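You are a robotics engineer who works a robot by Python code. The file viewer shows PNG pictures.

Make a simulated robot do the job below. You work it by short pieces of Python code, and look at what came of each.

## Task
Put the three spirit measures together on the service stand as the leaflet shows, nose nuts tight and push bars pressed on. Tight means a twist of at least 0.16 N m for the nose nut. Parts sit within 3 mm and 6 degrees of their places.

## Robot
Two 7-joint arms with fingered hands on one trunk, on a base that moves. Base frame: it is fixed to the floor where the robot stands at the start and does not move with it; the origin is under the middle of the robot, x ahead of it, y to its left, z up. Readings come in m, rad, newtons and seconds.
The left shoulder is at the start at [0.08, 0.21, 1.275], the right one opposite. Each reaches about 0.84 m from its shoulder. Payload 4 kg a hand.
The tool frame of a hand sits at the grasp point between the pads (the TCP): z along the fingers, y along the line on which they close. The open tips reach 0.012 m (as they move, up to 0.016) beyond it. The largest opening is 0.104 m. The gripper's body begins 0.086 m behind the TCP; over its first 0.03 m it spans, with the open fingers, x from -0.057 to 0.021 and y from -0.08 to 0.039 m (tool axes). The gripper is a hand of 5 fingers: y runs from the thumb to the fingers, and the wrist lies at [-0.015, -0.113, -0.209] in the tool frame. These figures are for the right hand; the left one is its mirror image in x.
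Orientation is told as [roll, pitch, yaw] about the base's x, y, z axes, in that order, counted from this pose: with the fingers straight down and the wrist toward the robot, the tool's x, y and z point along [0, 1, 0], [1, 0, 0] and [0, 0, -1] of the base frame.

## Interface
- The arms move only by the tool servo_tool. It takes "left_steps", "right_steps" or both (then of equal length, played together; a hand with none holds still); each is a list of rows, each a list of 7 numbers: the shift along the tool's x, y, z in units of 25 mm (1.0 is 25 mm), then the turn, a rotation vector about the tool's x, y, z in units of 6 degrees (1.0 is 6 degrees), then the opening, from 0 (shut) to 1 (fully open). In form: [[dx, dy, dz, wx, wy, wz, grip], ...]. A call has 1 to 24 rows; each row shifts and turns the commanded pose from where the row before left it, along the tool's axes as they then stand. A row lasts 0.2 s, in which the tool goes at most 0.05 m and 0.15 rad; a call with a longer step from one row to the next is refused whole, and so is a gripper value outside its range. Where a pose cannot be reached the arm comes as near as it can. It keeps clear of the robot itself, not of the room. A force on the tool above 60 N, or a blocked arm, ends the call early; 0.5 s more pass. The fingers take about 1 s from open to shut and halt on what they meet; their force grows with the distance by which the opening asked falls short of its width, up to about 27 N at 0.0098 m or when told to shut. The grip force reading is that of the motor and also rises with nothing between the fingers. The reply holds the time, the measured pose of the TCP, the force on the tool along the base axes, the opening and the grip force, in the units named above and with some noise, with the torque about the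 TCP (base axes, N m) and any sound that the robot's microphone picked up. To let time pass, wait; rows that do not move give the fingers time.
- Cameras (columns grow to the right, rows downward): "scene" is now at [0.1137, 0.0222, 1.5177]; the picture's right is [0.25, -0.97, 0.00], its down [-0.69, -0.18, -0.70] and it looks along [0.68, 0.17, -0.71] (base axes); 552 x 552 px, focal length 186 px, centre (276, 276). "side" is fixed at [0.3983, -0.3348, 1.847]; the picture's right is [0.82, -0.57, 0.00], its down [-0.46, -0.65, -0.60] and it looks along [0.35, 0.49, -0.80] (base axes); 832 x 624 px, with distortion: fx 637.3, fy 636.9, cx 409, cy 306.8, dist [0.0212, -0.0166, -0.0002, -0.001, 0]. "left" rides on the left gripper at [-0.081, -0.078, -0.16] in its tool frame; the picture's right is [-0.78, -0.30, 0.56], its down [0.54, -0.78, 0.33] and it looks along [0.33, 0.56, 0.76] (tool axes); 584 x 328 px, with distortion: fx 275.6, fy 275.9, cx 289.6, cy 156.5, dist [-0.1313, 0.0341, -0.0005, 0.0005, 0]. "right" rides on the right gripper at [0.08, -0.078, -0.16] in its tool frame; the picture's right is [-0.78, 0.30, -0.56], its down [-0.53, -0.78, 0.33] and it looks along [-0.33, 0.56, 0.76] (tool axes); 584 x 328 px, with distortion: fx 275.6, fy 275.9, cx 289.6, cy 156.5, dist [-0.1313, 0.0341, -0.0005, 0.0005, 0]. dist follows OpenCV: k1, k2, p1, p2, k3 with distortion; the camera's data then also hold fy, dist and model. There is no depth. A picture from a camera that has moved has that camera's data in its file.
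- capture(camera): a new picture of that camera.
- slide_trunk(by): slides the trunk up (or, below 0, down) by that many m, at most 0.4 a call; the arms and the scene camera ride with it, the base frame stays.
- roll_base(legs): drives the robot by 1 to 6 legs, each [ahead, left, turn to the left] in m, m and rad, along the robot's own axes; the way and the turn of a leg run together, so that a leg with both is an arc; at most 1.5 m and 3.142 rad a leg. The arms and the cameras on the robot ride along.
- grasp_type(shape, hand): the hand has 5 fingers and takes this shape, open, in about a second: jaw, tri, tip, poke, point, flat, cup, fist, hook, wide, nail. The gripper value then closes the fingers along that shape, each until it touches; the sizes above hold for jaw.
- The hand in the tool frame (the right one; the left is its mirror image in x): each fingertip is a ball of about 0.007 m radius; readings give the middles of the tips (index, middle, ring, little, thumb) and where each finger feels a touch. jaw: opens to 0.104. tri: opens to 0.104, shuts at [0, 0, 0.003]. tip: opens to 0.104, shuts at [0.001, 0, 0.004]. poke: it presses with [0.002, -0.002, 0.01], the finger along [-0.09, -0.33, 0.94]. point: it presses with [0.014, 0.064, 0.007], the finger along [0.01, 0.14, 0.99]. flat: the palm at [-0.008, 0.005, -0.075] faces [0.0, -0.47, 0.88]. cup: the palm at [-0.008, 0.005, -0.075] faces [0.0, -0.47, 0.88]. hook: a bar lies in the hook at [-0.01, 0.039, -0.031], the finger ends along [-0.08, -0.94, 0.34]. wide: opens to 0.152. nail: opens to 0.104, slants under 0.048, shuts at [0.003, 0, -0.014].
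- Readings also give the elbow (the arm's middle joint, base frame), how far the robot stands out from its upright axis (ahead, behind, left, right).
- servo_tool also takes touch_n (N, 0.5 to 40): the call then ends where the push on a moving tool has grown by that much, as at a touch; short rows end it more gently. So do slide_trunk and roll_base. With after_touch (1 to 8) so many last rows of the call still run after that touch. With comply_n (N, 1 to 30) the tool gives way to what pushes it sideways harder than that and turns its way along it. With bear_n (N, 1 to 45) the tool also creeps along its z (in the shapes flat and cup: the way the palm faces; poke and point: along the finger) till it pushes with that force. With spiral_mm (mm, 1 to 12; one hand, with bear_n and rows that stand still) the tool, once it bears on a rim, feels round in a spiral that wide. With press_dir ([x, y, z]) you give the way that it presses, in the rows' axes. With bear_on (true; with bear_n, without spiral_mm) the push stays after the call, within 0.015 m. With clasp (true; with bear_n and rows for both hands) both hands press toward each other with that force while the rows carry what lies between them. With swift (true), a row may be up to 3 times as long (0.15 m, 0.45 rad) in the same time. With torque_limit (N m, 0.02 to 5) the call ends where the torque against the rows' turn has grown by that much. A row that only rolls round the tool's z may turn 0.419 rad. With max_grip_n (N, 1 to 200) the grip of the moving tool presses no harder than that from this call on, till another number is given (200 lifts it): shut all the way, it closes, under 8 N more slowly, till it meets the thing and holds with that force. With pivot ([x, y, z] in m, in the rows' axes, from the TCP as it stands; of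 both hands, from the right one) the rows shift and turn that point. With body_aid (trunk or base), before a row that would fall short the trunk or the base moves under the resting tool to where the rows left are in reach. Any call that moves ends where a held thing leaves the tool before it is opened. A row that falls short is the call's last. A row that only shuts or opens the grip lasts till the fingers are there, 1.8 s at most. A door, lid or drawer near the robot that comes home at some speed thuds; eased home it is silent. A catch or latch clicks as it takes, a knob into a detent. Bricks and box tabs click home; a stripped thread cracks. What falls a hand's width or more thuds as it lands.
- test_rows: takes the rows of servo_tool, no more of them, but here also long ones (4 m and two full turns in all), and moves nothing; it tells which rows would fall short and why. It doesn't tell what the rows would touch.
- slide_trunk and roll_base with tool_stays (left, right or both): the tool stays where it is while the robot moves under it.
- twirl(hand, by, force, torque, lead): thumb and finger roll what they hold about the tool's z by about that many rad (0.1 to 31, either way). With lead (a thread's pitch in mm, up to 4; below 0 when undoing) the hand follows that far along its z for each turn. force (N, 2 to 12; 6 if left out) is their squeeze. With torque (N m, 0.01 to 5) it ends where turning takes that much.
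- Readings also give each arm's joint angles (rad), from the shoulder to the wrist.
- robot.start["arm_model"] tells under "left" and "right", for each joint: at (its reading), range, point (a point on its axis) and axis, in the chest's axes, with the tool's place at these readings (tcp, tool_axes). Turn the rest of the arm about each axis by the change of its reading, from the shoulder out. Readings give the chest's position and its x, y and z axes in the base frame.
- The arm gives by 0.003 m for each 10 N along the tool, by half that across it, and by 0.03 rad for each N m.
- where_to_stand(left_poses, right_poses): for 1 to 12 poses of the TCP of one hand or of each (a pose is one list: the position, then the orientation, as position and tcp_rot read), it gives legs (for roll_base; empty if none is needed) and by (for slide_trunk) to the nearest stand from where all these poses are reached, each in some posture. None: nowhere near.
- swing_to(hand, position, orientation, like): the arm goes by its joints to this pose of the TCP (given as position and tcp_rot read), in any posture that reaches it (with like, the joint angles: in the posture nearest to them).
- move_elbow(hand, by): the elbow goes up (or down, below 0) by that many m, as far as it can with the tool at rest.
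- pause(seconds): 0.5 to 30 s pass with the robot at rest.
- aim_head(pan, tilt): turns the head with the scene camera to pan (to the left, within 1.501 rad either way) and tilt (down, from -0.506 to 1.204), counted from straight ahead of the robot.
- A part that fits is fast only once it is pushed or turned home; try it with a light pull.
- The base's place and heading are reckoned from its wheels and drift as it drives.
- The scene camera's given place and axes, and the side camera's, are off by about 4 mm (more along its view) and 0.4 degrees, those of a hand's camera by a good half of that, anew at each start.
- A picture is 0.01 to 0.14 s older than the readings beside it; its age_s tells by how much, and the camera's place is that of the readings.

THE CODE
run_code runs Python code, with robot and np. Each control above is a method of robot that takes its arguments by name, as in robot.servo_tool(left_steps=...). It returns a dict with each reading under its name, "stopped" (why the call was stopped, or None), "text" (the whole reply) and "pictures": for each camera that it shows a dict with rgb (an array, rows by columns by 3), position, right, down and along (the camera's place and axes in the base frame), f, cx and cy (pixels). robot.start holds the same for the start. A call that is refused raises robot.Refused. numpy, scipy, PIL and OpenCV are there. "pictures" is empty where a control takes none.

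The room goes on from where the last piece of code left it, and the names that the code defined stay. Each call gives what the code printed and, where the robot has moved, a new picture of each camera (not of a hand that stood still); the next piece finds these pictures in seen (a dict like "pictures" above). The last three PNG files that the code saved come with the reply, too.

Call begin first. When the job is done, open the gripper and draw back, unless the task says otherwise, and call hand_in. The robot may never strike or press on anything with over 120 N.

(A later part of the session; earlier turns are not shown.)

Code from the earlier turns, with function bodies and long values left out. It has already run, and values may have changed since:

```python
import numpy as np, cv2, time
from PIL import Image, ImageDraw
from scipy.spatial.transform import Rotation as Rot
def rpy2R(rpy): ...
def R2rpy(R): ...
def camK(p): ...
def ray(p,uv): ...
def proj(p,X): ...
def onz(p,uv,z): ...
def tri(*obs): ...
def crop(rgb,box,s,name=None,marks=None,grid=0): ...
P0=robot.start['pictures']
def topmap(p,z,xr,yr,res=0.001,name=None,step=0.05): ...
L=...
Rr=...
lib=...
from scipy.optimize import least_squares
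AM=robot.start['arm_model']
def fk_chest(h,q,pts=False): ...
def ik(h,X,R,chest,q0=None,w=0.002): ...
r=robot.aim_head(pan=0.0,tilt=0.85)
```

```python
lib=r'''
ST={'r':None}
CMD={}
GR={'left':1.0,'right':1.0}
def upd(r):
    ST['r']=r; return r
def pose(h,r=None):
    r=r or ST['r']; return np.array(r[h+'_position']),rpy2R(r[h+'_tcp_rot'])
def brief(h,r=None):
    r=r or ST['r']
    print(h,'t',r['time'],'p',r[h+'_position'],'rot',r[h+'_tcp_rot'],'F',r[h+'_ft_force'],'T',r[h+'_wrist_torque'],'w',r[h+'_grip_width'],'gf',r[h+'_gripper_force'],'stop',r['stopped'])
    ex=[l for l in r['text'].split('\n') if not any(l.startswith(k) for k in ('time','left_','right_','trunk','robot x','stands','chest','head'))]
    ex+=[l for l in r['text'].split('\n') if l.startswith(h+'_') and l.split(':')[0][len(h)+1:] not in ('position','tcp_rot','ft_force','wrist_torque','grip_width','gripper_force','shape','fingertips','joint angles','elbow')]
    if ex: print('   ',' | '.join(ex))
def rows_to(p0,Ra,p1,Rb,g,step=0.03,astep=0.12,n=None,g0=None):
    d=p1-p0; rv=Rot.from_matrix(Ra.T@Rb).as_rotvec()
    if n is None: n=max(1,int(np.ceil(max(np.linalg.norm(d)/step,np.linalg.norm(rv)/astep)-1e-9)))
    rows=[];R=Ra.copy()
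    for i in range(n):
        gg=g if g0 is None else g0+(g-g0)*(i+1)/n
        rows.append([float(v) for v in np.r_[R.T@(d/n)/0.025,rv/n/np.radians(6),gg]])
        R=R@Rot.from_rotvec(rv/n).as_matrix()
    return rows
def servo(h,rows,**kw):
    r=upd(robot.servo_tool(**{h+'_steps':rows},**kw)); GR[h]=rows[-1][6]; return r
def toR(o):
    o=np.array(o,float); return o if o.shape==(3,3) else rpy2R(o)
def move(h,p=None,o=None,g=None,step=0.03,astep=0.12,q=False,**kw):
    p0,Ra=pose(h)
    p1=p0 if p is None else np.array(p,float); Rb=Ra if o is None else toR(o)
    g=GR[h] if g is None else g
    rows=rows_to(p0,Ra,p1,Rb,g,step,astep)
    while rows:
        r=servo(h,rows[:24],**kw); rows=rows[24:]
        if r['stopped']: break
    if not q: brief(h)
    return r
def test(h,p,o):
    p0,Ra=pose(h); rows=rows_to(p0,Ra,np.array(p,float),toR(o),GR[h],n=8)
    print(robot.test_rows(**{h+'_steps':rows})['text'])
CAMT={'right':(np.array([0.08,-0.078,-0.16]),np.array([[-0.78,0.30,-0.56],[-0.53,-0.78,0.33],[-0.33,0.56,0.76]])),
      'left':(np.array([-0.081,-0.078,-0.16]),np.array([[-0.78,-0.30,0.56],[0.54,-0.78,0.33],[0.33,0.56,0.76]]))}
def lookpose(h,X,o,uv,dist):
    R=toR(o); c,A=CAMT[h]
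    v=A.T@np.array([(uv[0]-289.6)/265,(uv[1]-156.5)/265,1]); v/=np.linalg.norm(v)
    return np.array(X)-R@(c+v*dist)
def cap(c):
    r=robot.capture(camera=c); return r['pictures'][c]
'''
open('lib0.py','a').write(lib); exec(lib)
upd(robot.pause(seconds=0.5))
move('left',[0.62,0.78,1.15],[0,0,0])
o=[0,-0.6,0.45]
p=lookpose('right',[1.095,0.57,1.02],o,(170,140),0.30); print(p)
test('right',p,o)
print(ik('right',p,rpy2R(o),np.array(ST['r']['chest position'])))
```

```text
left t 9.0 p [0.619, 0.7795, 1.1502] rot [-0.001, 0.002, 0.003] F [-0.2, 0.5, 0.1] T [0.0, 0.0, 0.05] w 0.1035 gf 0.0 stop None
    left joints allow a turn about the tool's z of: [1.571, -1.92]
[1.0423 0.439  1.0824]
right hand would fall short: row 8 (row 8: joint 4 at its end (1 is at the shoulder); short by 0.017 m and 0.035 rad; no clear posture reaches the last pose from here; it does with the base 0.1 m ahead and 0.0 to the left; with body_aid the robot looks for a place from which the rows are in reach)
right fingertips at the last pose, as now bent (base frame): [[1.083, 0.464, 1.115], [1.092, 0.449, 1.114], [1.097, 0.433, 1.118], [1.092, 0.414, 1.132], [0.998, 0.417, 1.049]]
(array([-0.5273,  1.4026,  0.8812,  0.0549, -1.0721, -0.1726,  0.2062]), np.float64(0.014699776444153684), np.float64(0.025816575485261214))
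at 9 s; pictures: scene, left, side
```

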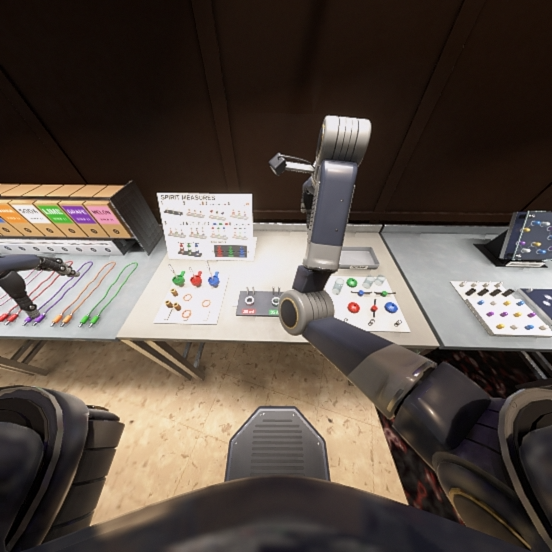

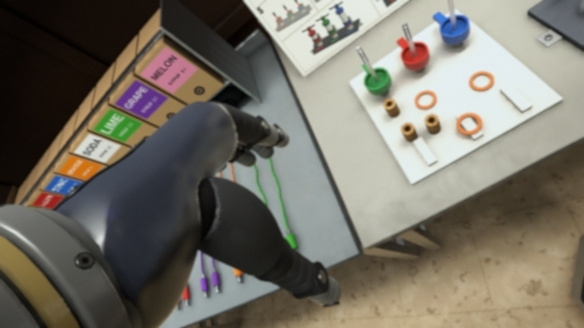

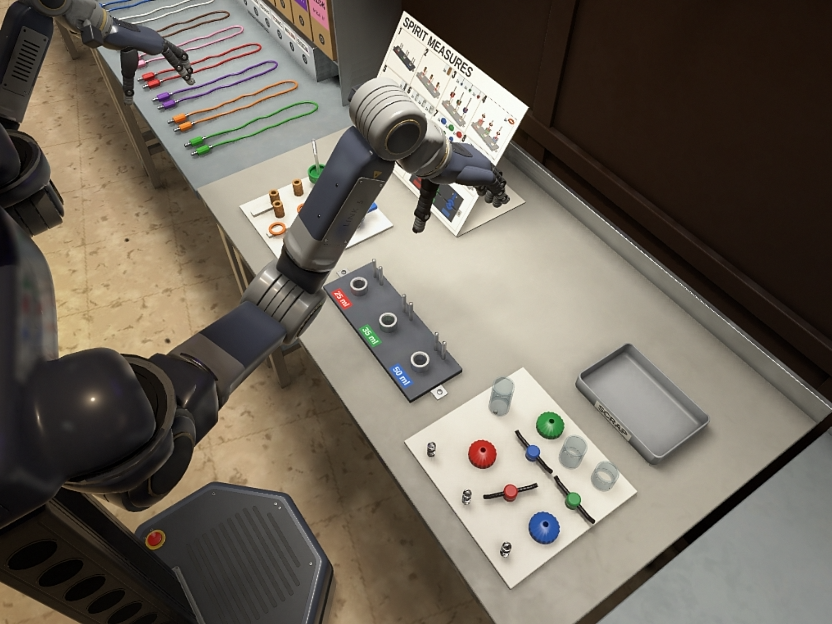

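```python
o=[0,-0.62,0.45]
test('right',[1.015,0.42,1.10],o)
move('right',[0.92,0.33,1.16],[0,-0.35,0.25])
move('right',[1.015,0.42,1.10],o)
ims=[cap('right') for i in range(6)]
LF=dict(ims[-1]); LF['rgb']=np.mean([i['rgb'] for i in ims],0).astype(np.uint8)
def planemap(p,O,ex,ey,w,h,res,name=None):
    a=np.arange(0,w,res);b=np.arange(0,h,res)
    A,B=np.meshgrid(a,b)
    X=O+A[...,None]*ex+B[...,None]*ey
    uv=proj(p,X.reshape(-1,3)).reshape(A.shape+(2,)).astype(np.float32)
    im=Image.fromarray(cv2.remap(p['rgb'],uv[...,0],uv[...,1],cv2.INTER_LANCZOS4))
    if name: im.save(name)
    return im
ey=np.array([1.0131-1.1613,0,0.8705-1.1293]);ey/=np.linalg.norm(ey)
planemap(LF,np.array([1.1613,0.79,1.1293])-0.01*ey,np.array([0,-1,0]),ey,0.44,0.32,0.0003,'a.png')
```

```text
every row is in reach
right fingertips at the last pose, as now bent (base frame): [[1.055, 0.445, 1.133], [1.064, 0.43, 1.133], [1.069, 0.414, 1.136], [1.064, 0.395, 1.15], [0.971, 0.398, 1.066]]
right t 11.0 p [0.9188, 0.3282, 1.1621] rot [0.002, -0.35, 0.248] F [0.7, -0.7, -0.1] T [-0.02, 0.01, -0.02] w 0.1036 gf 0.1 stop None
    right joints allow a turn about the tool's z of: [1.396, -1.571]
right t 13.3 p [1.0152, 0.4196, 1.0982] rot [-0.002, -0.623, 0.452] F [-0.2, -0.1, -0.4] T [0.0, 0.01, -0.02] w 0.1036 gf 0.1 stop None
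    right joints allow a turn about the tool's z of: [0.0, 0.0]
at 13 s; pictures: scene, right, side, a.png
```

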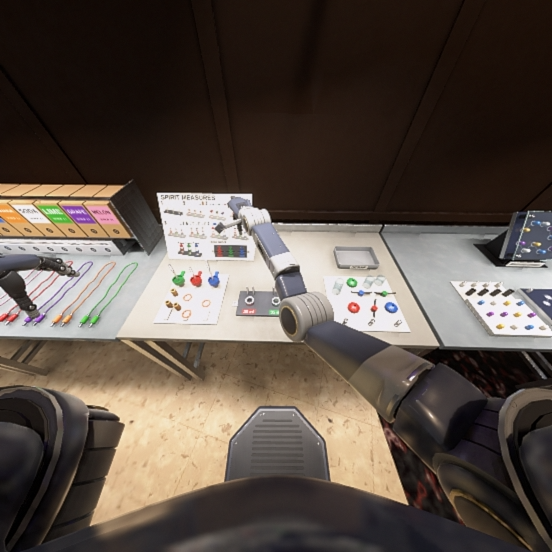

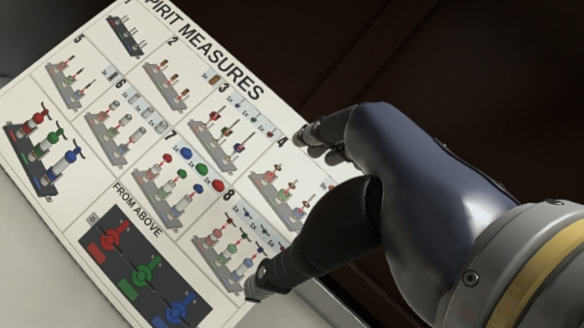

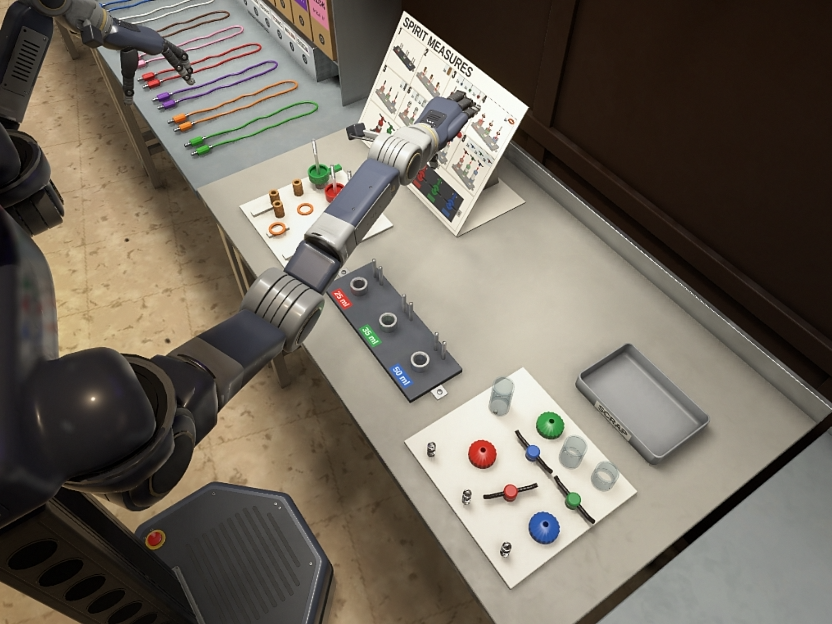

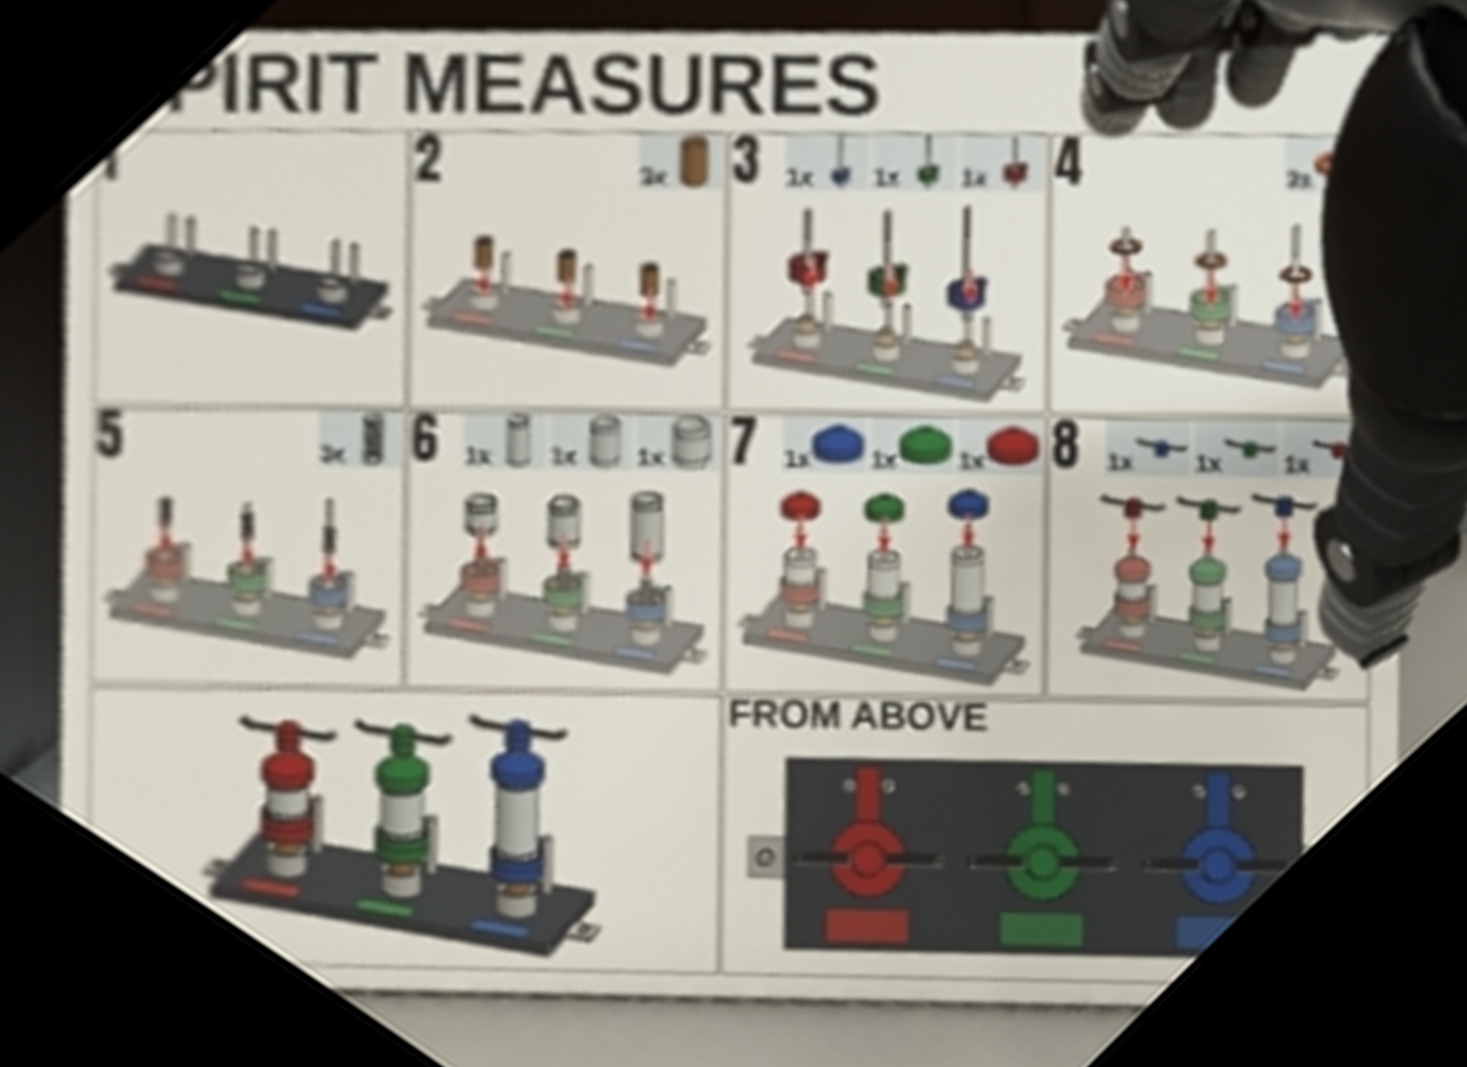

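```python
lib=r'''
def capn(c,n=4):
    ims=[cap(c) for i in range(n)]
    d=dict(ims[-1]); d['rgb']=np.round(np.mean([i['rgb'] for i in ims],0)).astype(np.uint8)
    for k in ('position','right','down','along'): d[k]=np.mean([i[k] for i in ims],0)
    if c in('left','right'): d['tcp']=pose(c)
    return d
V={}
'''
open('lib0.py','a').write(lib); exec(lib)
V['leaf']=LF
move('right',[0.93,0.36,1.13],[0,-0.4,0.5])
o=[0.25,0,0.6]
p=lookpose('right',[0.80,0.59,0.89],o,(160,170),0.33); print(p)
test('right',p,o)
```

```text
right t 14.6 p [0.9281, 0.3618, 1.1296] rot [0.0, -0.4, 0.501] F [-0.9, -0.8, 0.7] T [0.01, -0.02, 0.0] w 0.1036 gf 0.1 stop None
    right joints allow a turn about the tool's z of: [1.571, -1.222]
[0.842  0.4711 1.0146]
every row is in reach
right fingertips at the last pose, as now bent (base frame): [[0.887, 0.508, 1.015], [0.897, 0.495, 1.01], [0.907, 0.481, 1.01], [0.916, 0.464, 1.024], [0.794, 0.437, 1.015]]
at 15 s; pictures: scene, right, side
```

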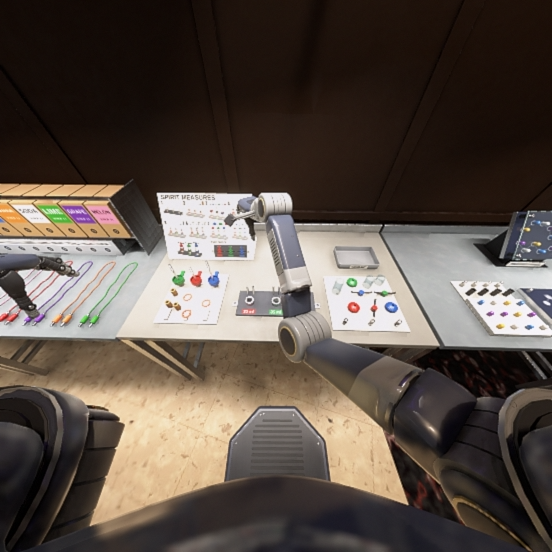

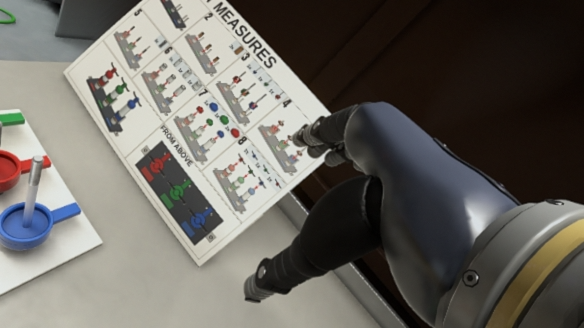

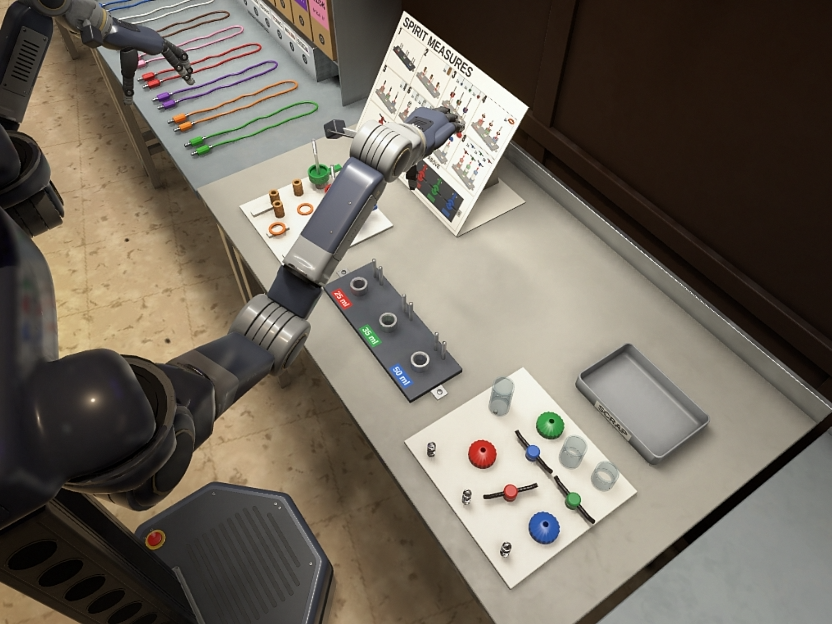

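```python
V['r1']=capn('right')
print(tri((P0['side'],(349.5,171.5)),(V['r1'],(38.5,158))))
o=[0.25,0,0.6]
move('right',[0.82,0.44,1.07],o)
V['r2']=capn('right')
crop(V['r2'],(0,0,330,328),3.5,'a.png',grid=20)
```

```text
(array([0.8734, 0.5462, 0.9833]), [3.0, 3.0])
right t 16.0 p [0.8206, 0.4384, 1.0728] rot [0.252, 0.005, 0.598] F [0.2, -0.7, -0.3] T [0.01, 0.01, -0.03] w 0.1036 gf 0.1 stop None
    right joints allow a turn about the tool's z of: [1.222, -1.047]
at 16 s; pictures: scene, right, side, a.png
```

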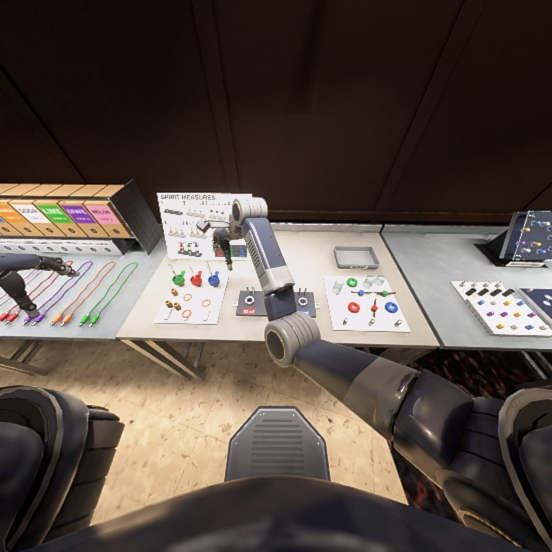

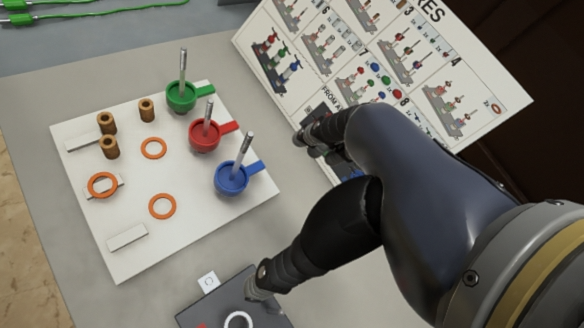

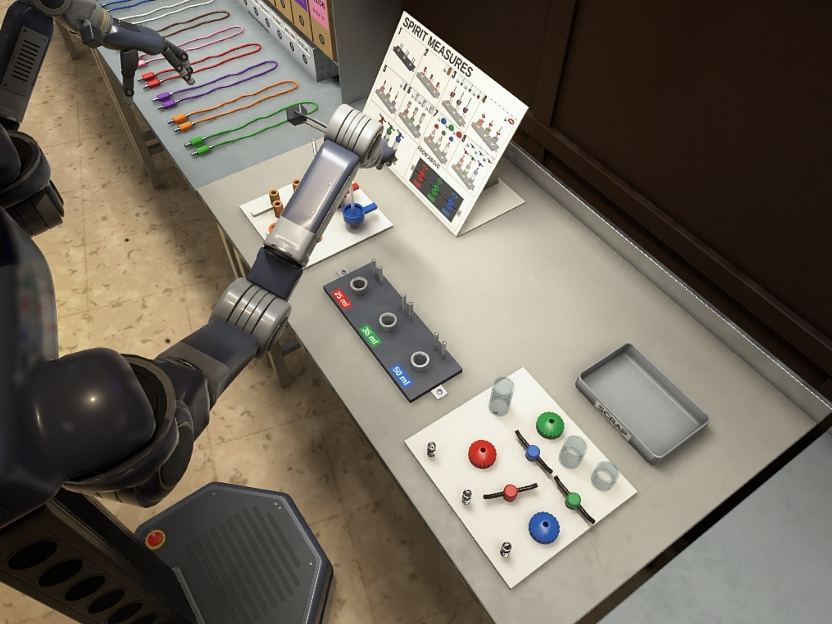

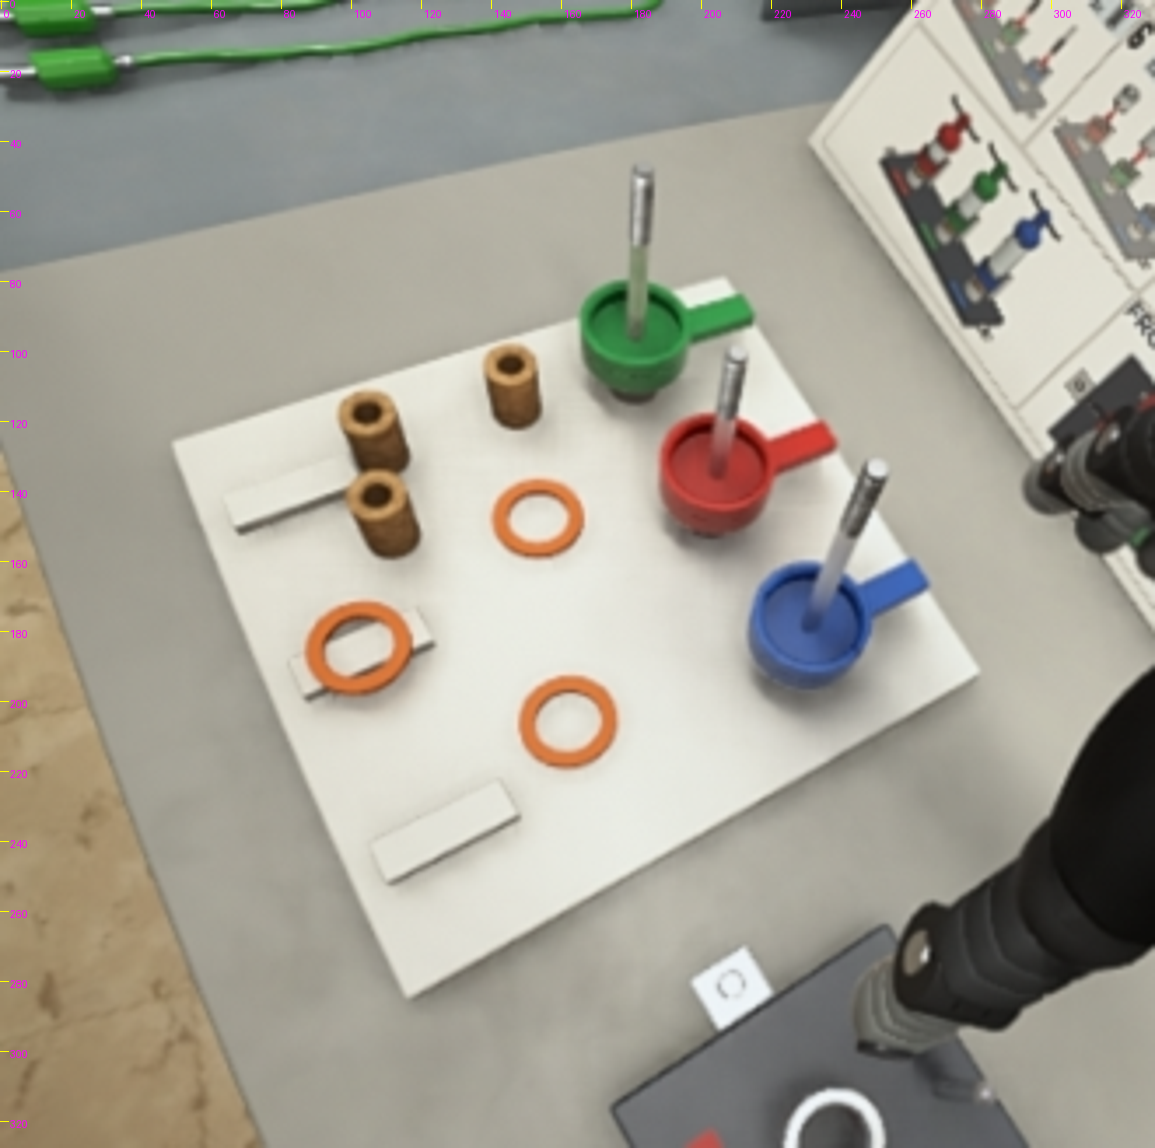

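```python
move('right',[0.76,0.53,1.02],[0.05,0.0,0.75])
V['r3']=capn('right')
crop(V['r3'],(0,0,330,328),3.5,'a.png',grid=20)
move('right',[0.82,0.42,1.06],[0.4,-0.1,0.6])
o=[0.55,-0.3,0.6]
p=lookpose('right',[0.85,0.60,0.91],o,(170,140),0.30); print(p)
test('right',p,o)
```

```text
right t 17.5 p [0.7605, 0.5291, 1.0204] rot [0.052, 0.001, 0.748] F [-0.3, -0.4, 0.1] T [0.01, -0.01, 0.0] w 0.1036 gf 0.0 stop None
    right joints allow a turn about the tool's z of: [1.047, -0.873]
right t 19.0 p [0.8197, 0.4227, 1.0584] rot [0.399, -0.101, 0.602] F [0.1, -1.2, -0.1] T [-0.04, 0.01, -0.02] w 0.1036 gf 0.1 stop None
    right joints allow a turn about the tool's z of: [1.571, -1.047]
[0.8773 0.4506 0.9375]
every row is in reach
right fingertips at the last pose, as now bent (base frame): [[0.92, 0.486, 0.957], [0.931, 0.477, 0.948], [0.942, 0.464, 0.942], [0.951, 0.443, 0.95], [0.832, 0.419, 0.919]]
at 19 s; pictures: scene, right, side, a.png
```

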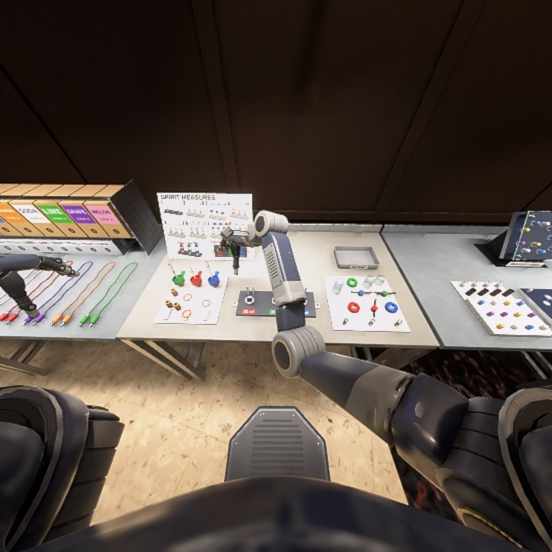

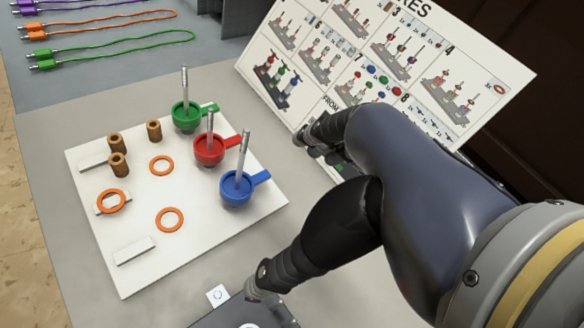

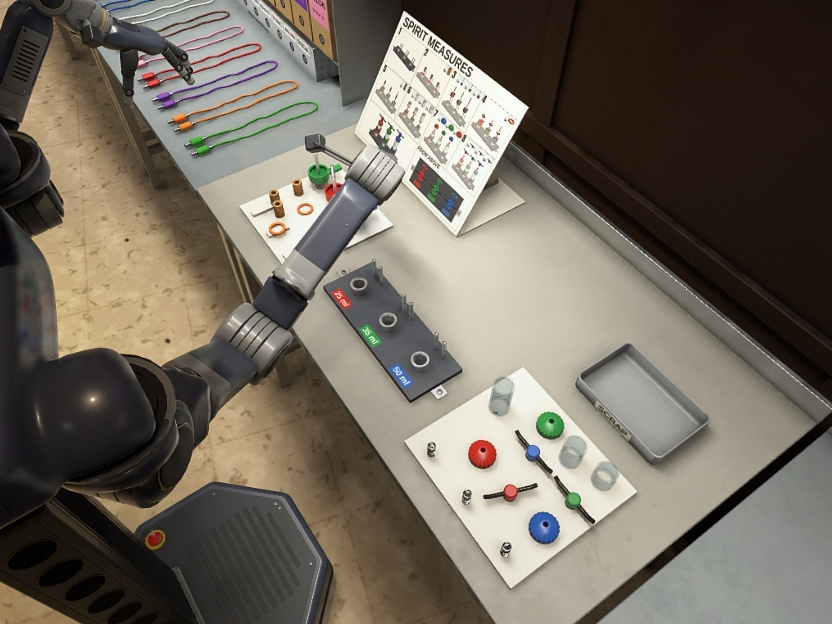

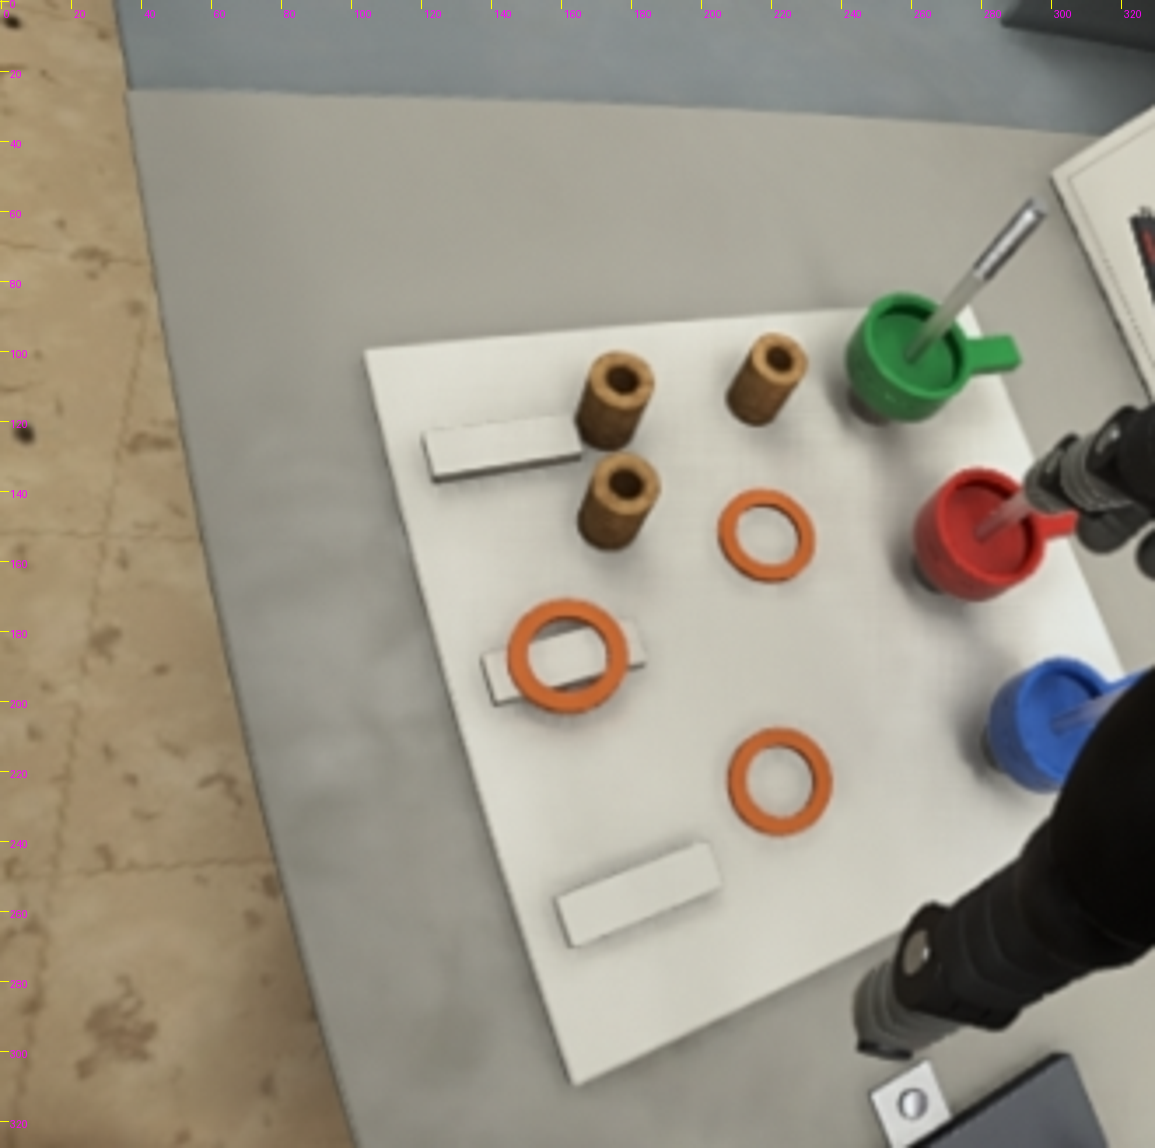

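```python
V['r4']=capn('right')
for o in ([0.5,-0.7,0.6],[0.3,-0.8,0.7],[0.0,-0.9,0.7],[-0.2,-0.9,0.9],[0,-0.8,0.4]):
    p=lookpose('right',[0.87,0.60,0.91],o,(150,200),0.33); R=rpy2R(o); print(o,p,'cam',p+R@CAMT['right'][0],'wrist',p+R@[-0.015,-0.113,-0.209],'thumb',p+R@[0,-0.06,0])
```

```text
[0.5, -0.7, 0.6] [0.8966 0.4418 0.9882] cam [0.756  0.3378 1.0747] wrist [0.7956 0.2354 1.0502] thumb [0.8587 0.4159 0.9496]
[0.3, -0.8, 0.7] [0.8767 0.446  0.9998] cam [0.7195 0.3517 1.0668] wrist [0.7584 0.2468 1.0548] thumb [0.8447 0.419  0.9568]
[0.0, -0.9, 0.7] [0.8238 0.4588 1.0088] cam [0.6393 0.408  1.0472] wrist [0.6545 0.2966 1.0502] thumb [0.7953 0.4348 0.9618]
[-0.2, -0.9, 0.9] [0.8206 0.4656 1.0165] cam [0.6355 0.4097 1.043 ] wrist [0.6547 0.2998 1.0571] thumb [0.7974 0.4364 0.9695]
[0, -0.8, 0.4] [0.7938 0.4828 1.0209] cam [0.6069 0.4907 1.0764] wrist [0.589  0.38   1.0855] thumb [0.7553 0.4666 0.9779]
at 19 s; pictures: none, as the robot has not moved
```

```python
o=[0.0,-0.85,0.7]
test('right',[0.83,0.455,1.015],o)
move('right',[0.83,0.455,1.015],o)
print(ST['r']['right_elbow'])
V['r5']=capn('right')
crop(V['r5'],(0,60,300,328),4,'a.png',grid=20)
```

```text
every row is in reach
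right fingertips at the last pose, as now bent (base frame): [[0.858, 0.485, 1.058], [0.87, 0.473, 1.058], [0.879, 0.458, 1.061], [0.876, 0.436, 1.072], [0.802, 0.43, 0.97]]
right t 21.0 p [0.8293, 0.4547, 1.0163] rot [0.0, -0.856, 0.703] F [1.2, -0.4, -0.2] T [0.0, 0.01, 0.02] w 0.1036 gf 0.0 stop None
    right joints allow a turn about the tool's z of: [1.222, -3.316]
[0.4075, 0.1397, 1.0037]
at 21 s; pictures: scene, right, side, a.png
```

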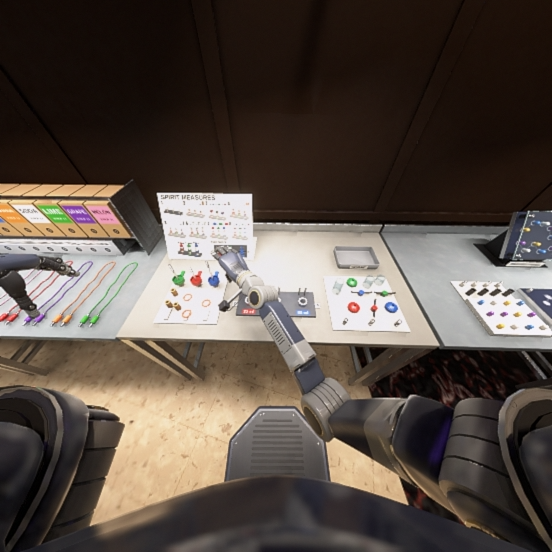

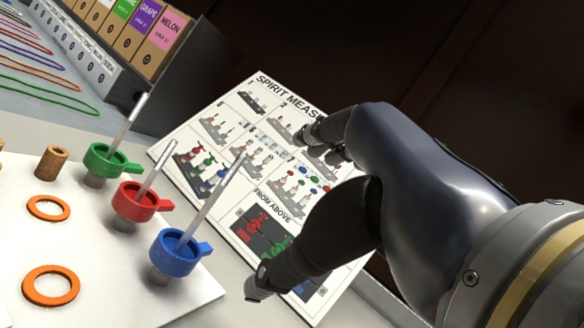

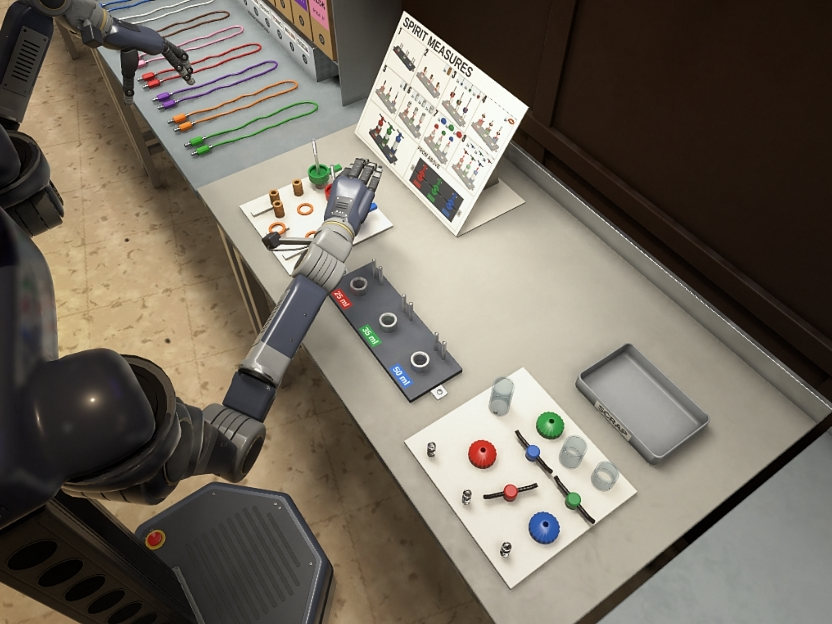

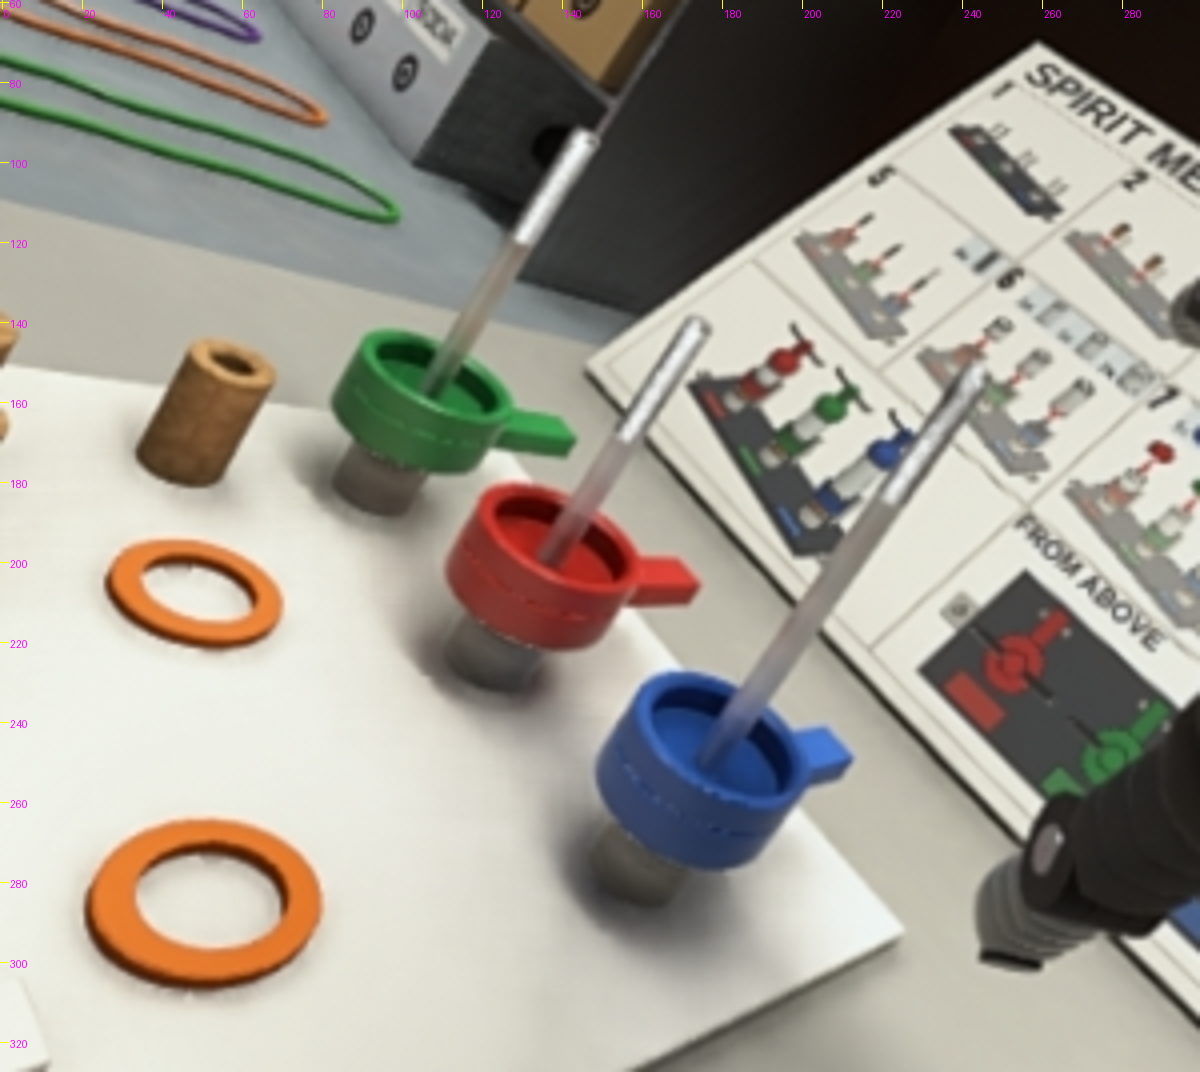

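```python
move('right',[0.80,0.36,1.10],[0,-0.3,0.5])
move('right',[0.78,0.20,1.02],[0,0,0.3])
V['r6']=capn('right')
crop(V['r6'],(0,0,330,328),3.5,'a.png',grid=20)
move('right',[0.80,0.10,1.00],[0.1,0,0.6])
V['r7']=capn('right')
crop(V['r7'],(0,0,330,328),3.5,'b.png',grid=20)
```

```text
right t 22.5 p [0.8034, 0.3604, 1.0988] rot [0.0, -0.299, 0.498] F [-0.1, -0.5, 0.2] T [0.0, -0.01, -0.02] w 0.1037 gf 0.0 stop None
    right joints allow a turn about the tool's z of: [2.269, -2.269]
right t 24.5 p [0.7778, 0.2, 1.0208] rot [-0.003, -0.001, 0.301] F [0.9, -1.0, 0.4] T [-0.01, 0.0, 0.0] w 0.1037 gf 0.0 stop None
    right joints allow a turn about the tool's z of: [2.618, -2.443]
right t 26.3 p [0.8026, 0.0982, 1.0008] rot [0.102, 0.004, 0.602] F [0.1, -0.3, -1.4] T [0.02, -0.01, 0.0] w 0.1037 gf 0.1 stop None
    right joints allow a turn about the tool's z of: [2.967, -0.698]
at 26 s; pictures: scene, right, side, a.png, b.png
```

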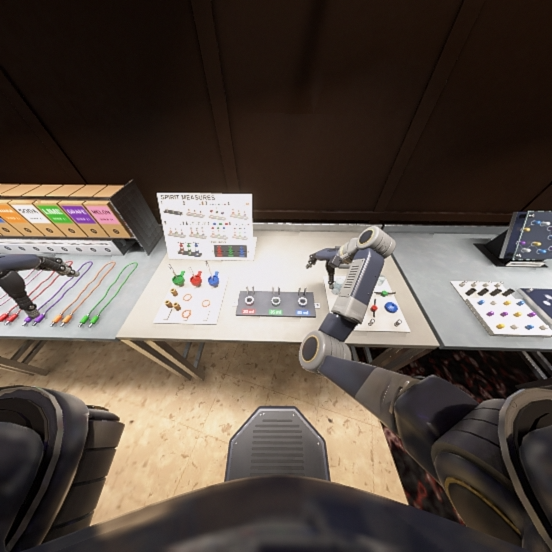

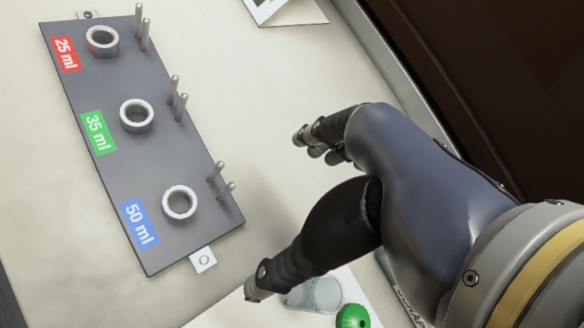

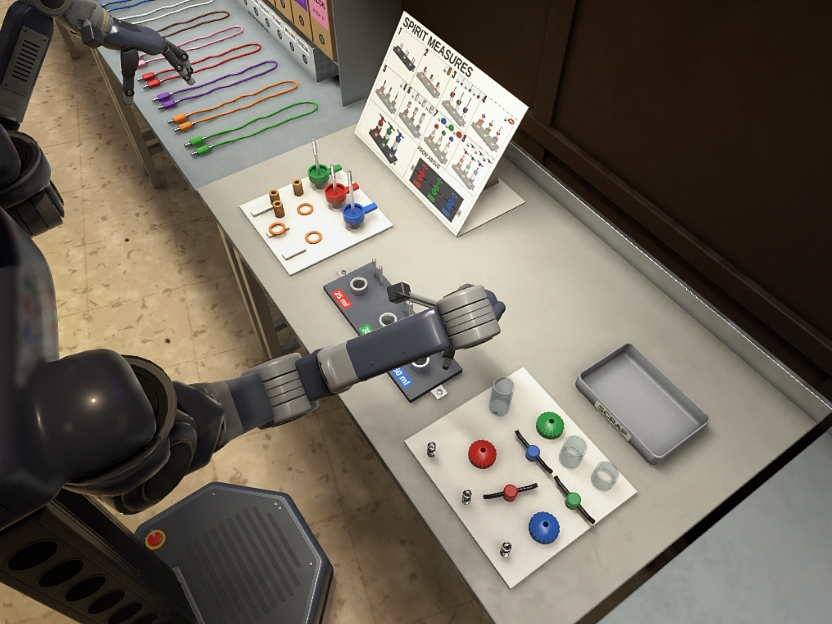

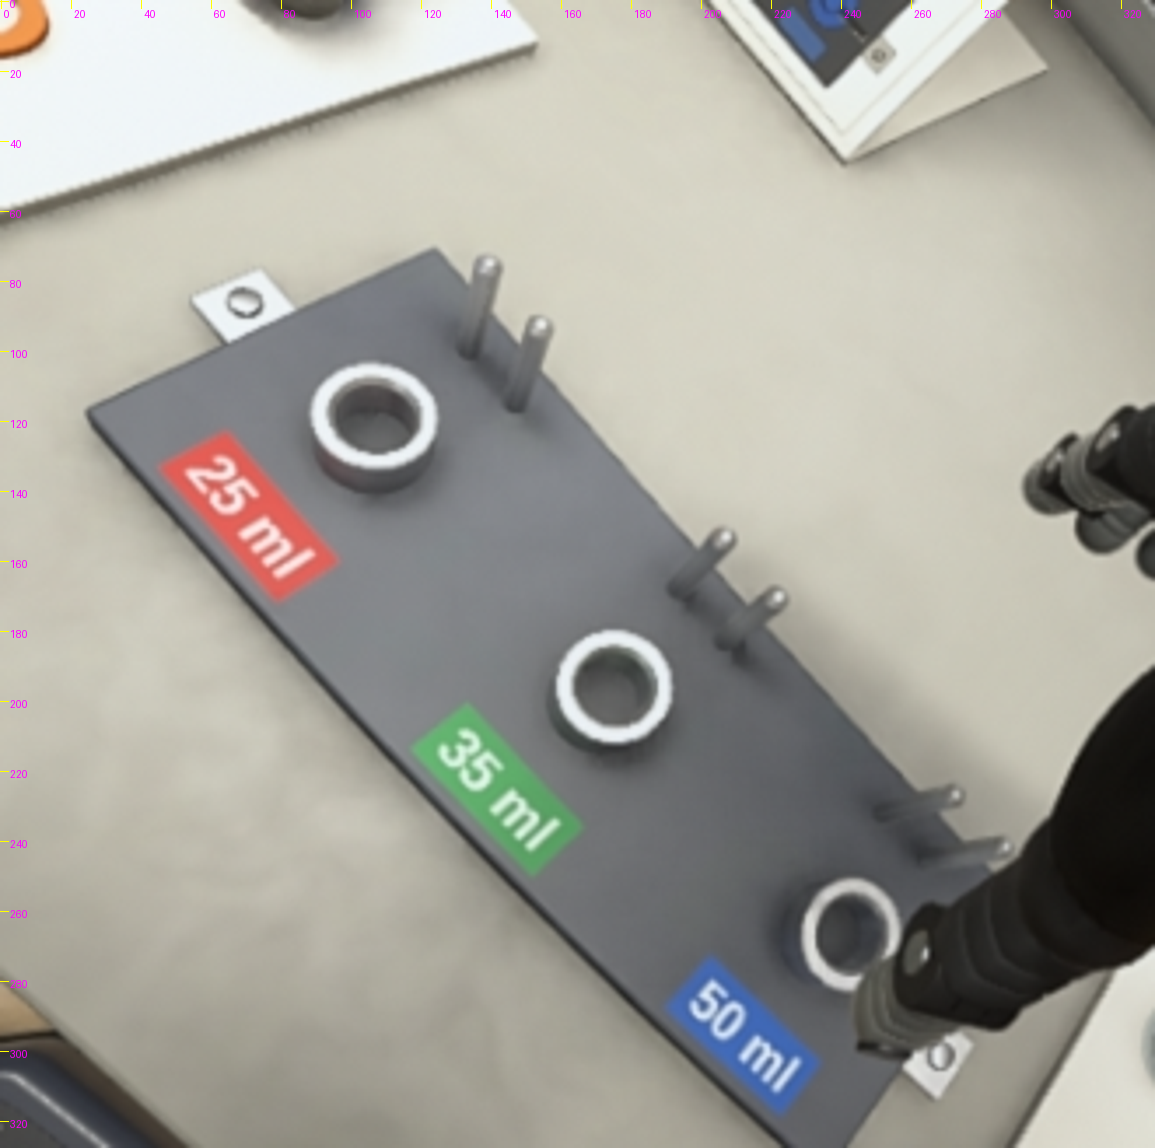

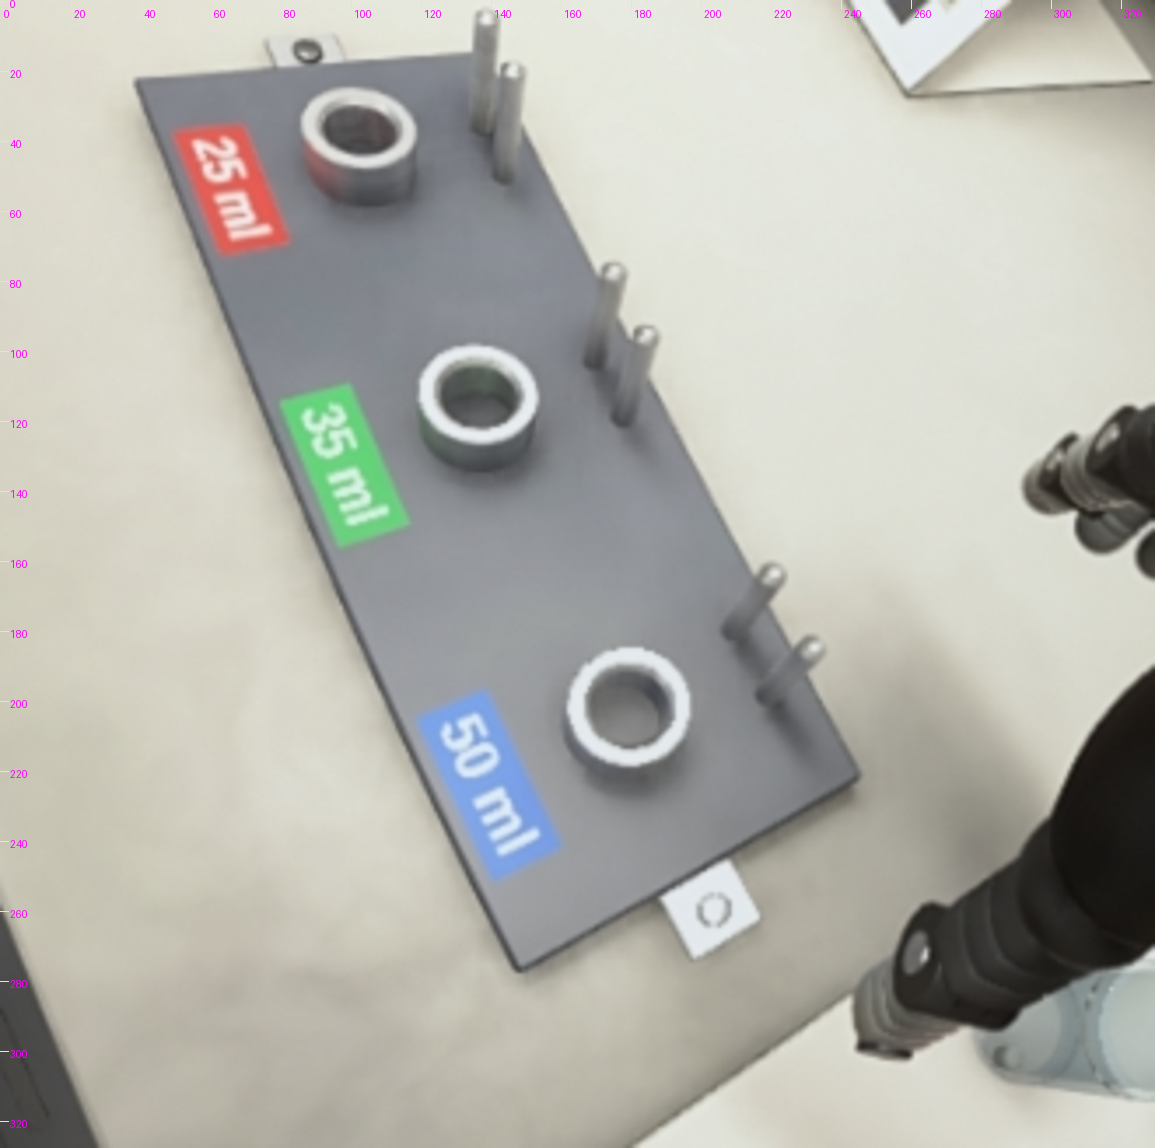

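```python
move('right',[0.82,-0.06,1.03],[0.0,0,0.3])
V['r8']=capn('right')
crop(V['r8'],(0,0,330,328),3.5,'a.png',grid=20)
move('right',[0.82,-0.20,1.02],[0.0,0,0.2])
V['r9']=capn('right')
crop(V['r9'],(0,0,330,328),3.5,'b.png',grid=20)
move('right',[0.86,-0.17,1.0],[0.2,-0.5,0.3])
V['r10']=capn('right')
crop(V['r10'],(0,0,330,328),3.5,'c.png',grid=20)
```

```text
right t 28.1 p [0.8173, -0.0574, 1.0291] rot [0.003, 0.0, 0.298] F [-0.2, 0.1, -0.6] T [0.02, 0.0, -0.03] w 0.1037 gf 0.1 stop None
    right joints allow a turn about the tool's z of: [2.793, -1.745]
right t 29.7 p [0.8186, -0.2029, 1.0232] rot [-0.001, 0.003, 0.2] F [-0.5, -0.9, -0.1] T [-0.03, -0.02, 0.01] w 0.1037 gf 0.1 stop None
    right joints allow a turn about the tool's z of: [2.618, -1.047]
right t 31.3 p [0.8616, -0.1701, 0.9976] rot [0.198, -0.503, 0.3] F [-0.7, 0.5, -0.8] T [0.02, 0.0, -0.02] w 0.1037 gf 0.0 stop None
    right joints allow a turn about the tool's z of: [3.142, -0.873]
at 31 s; pictures: scene, right, side, a.png, b.png, c.png
```

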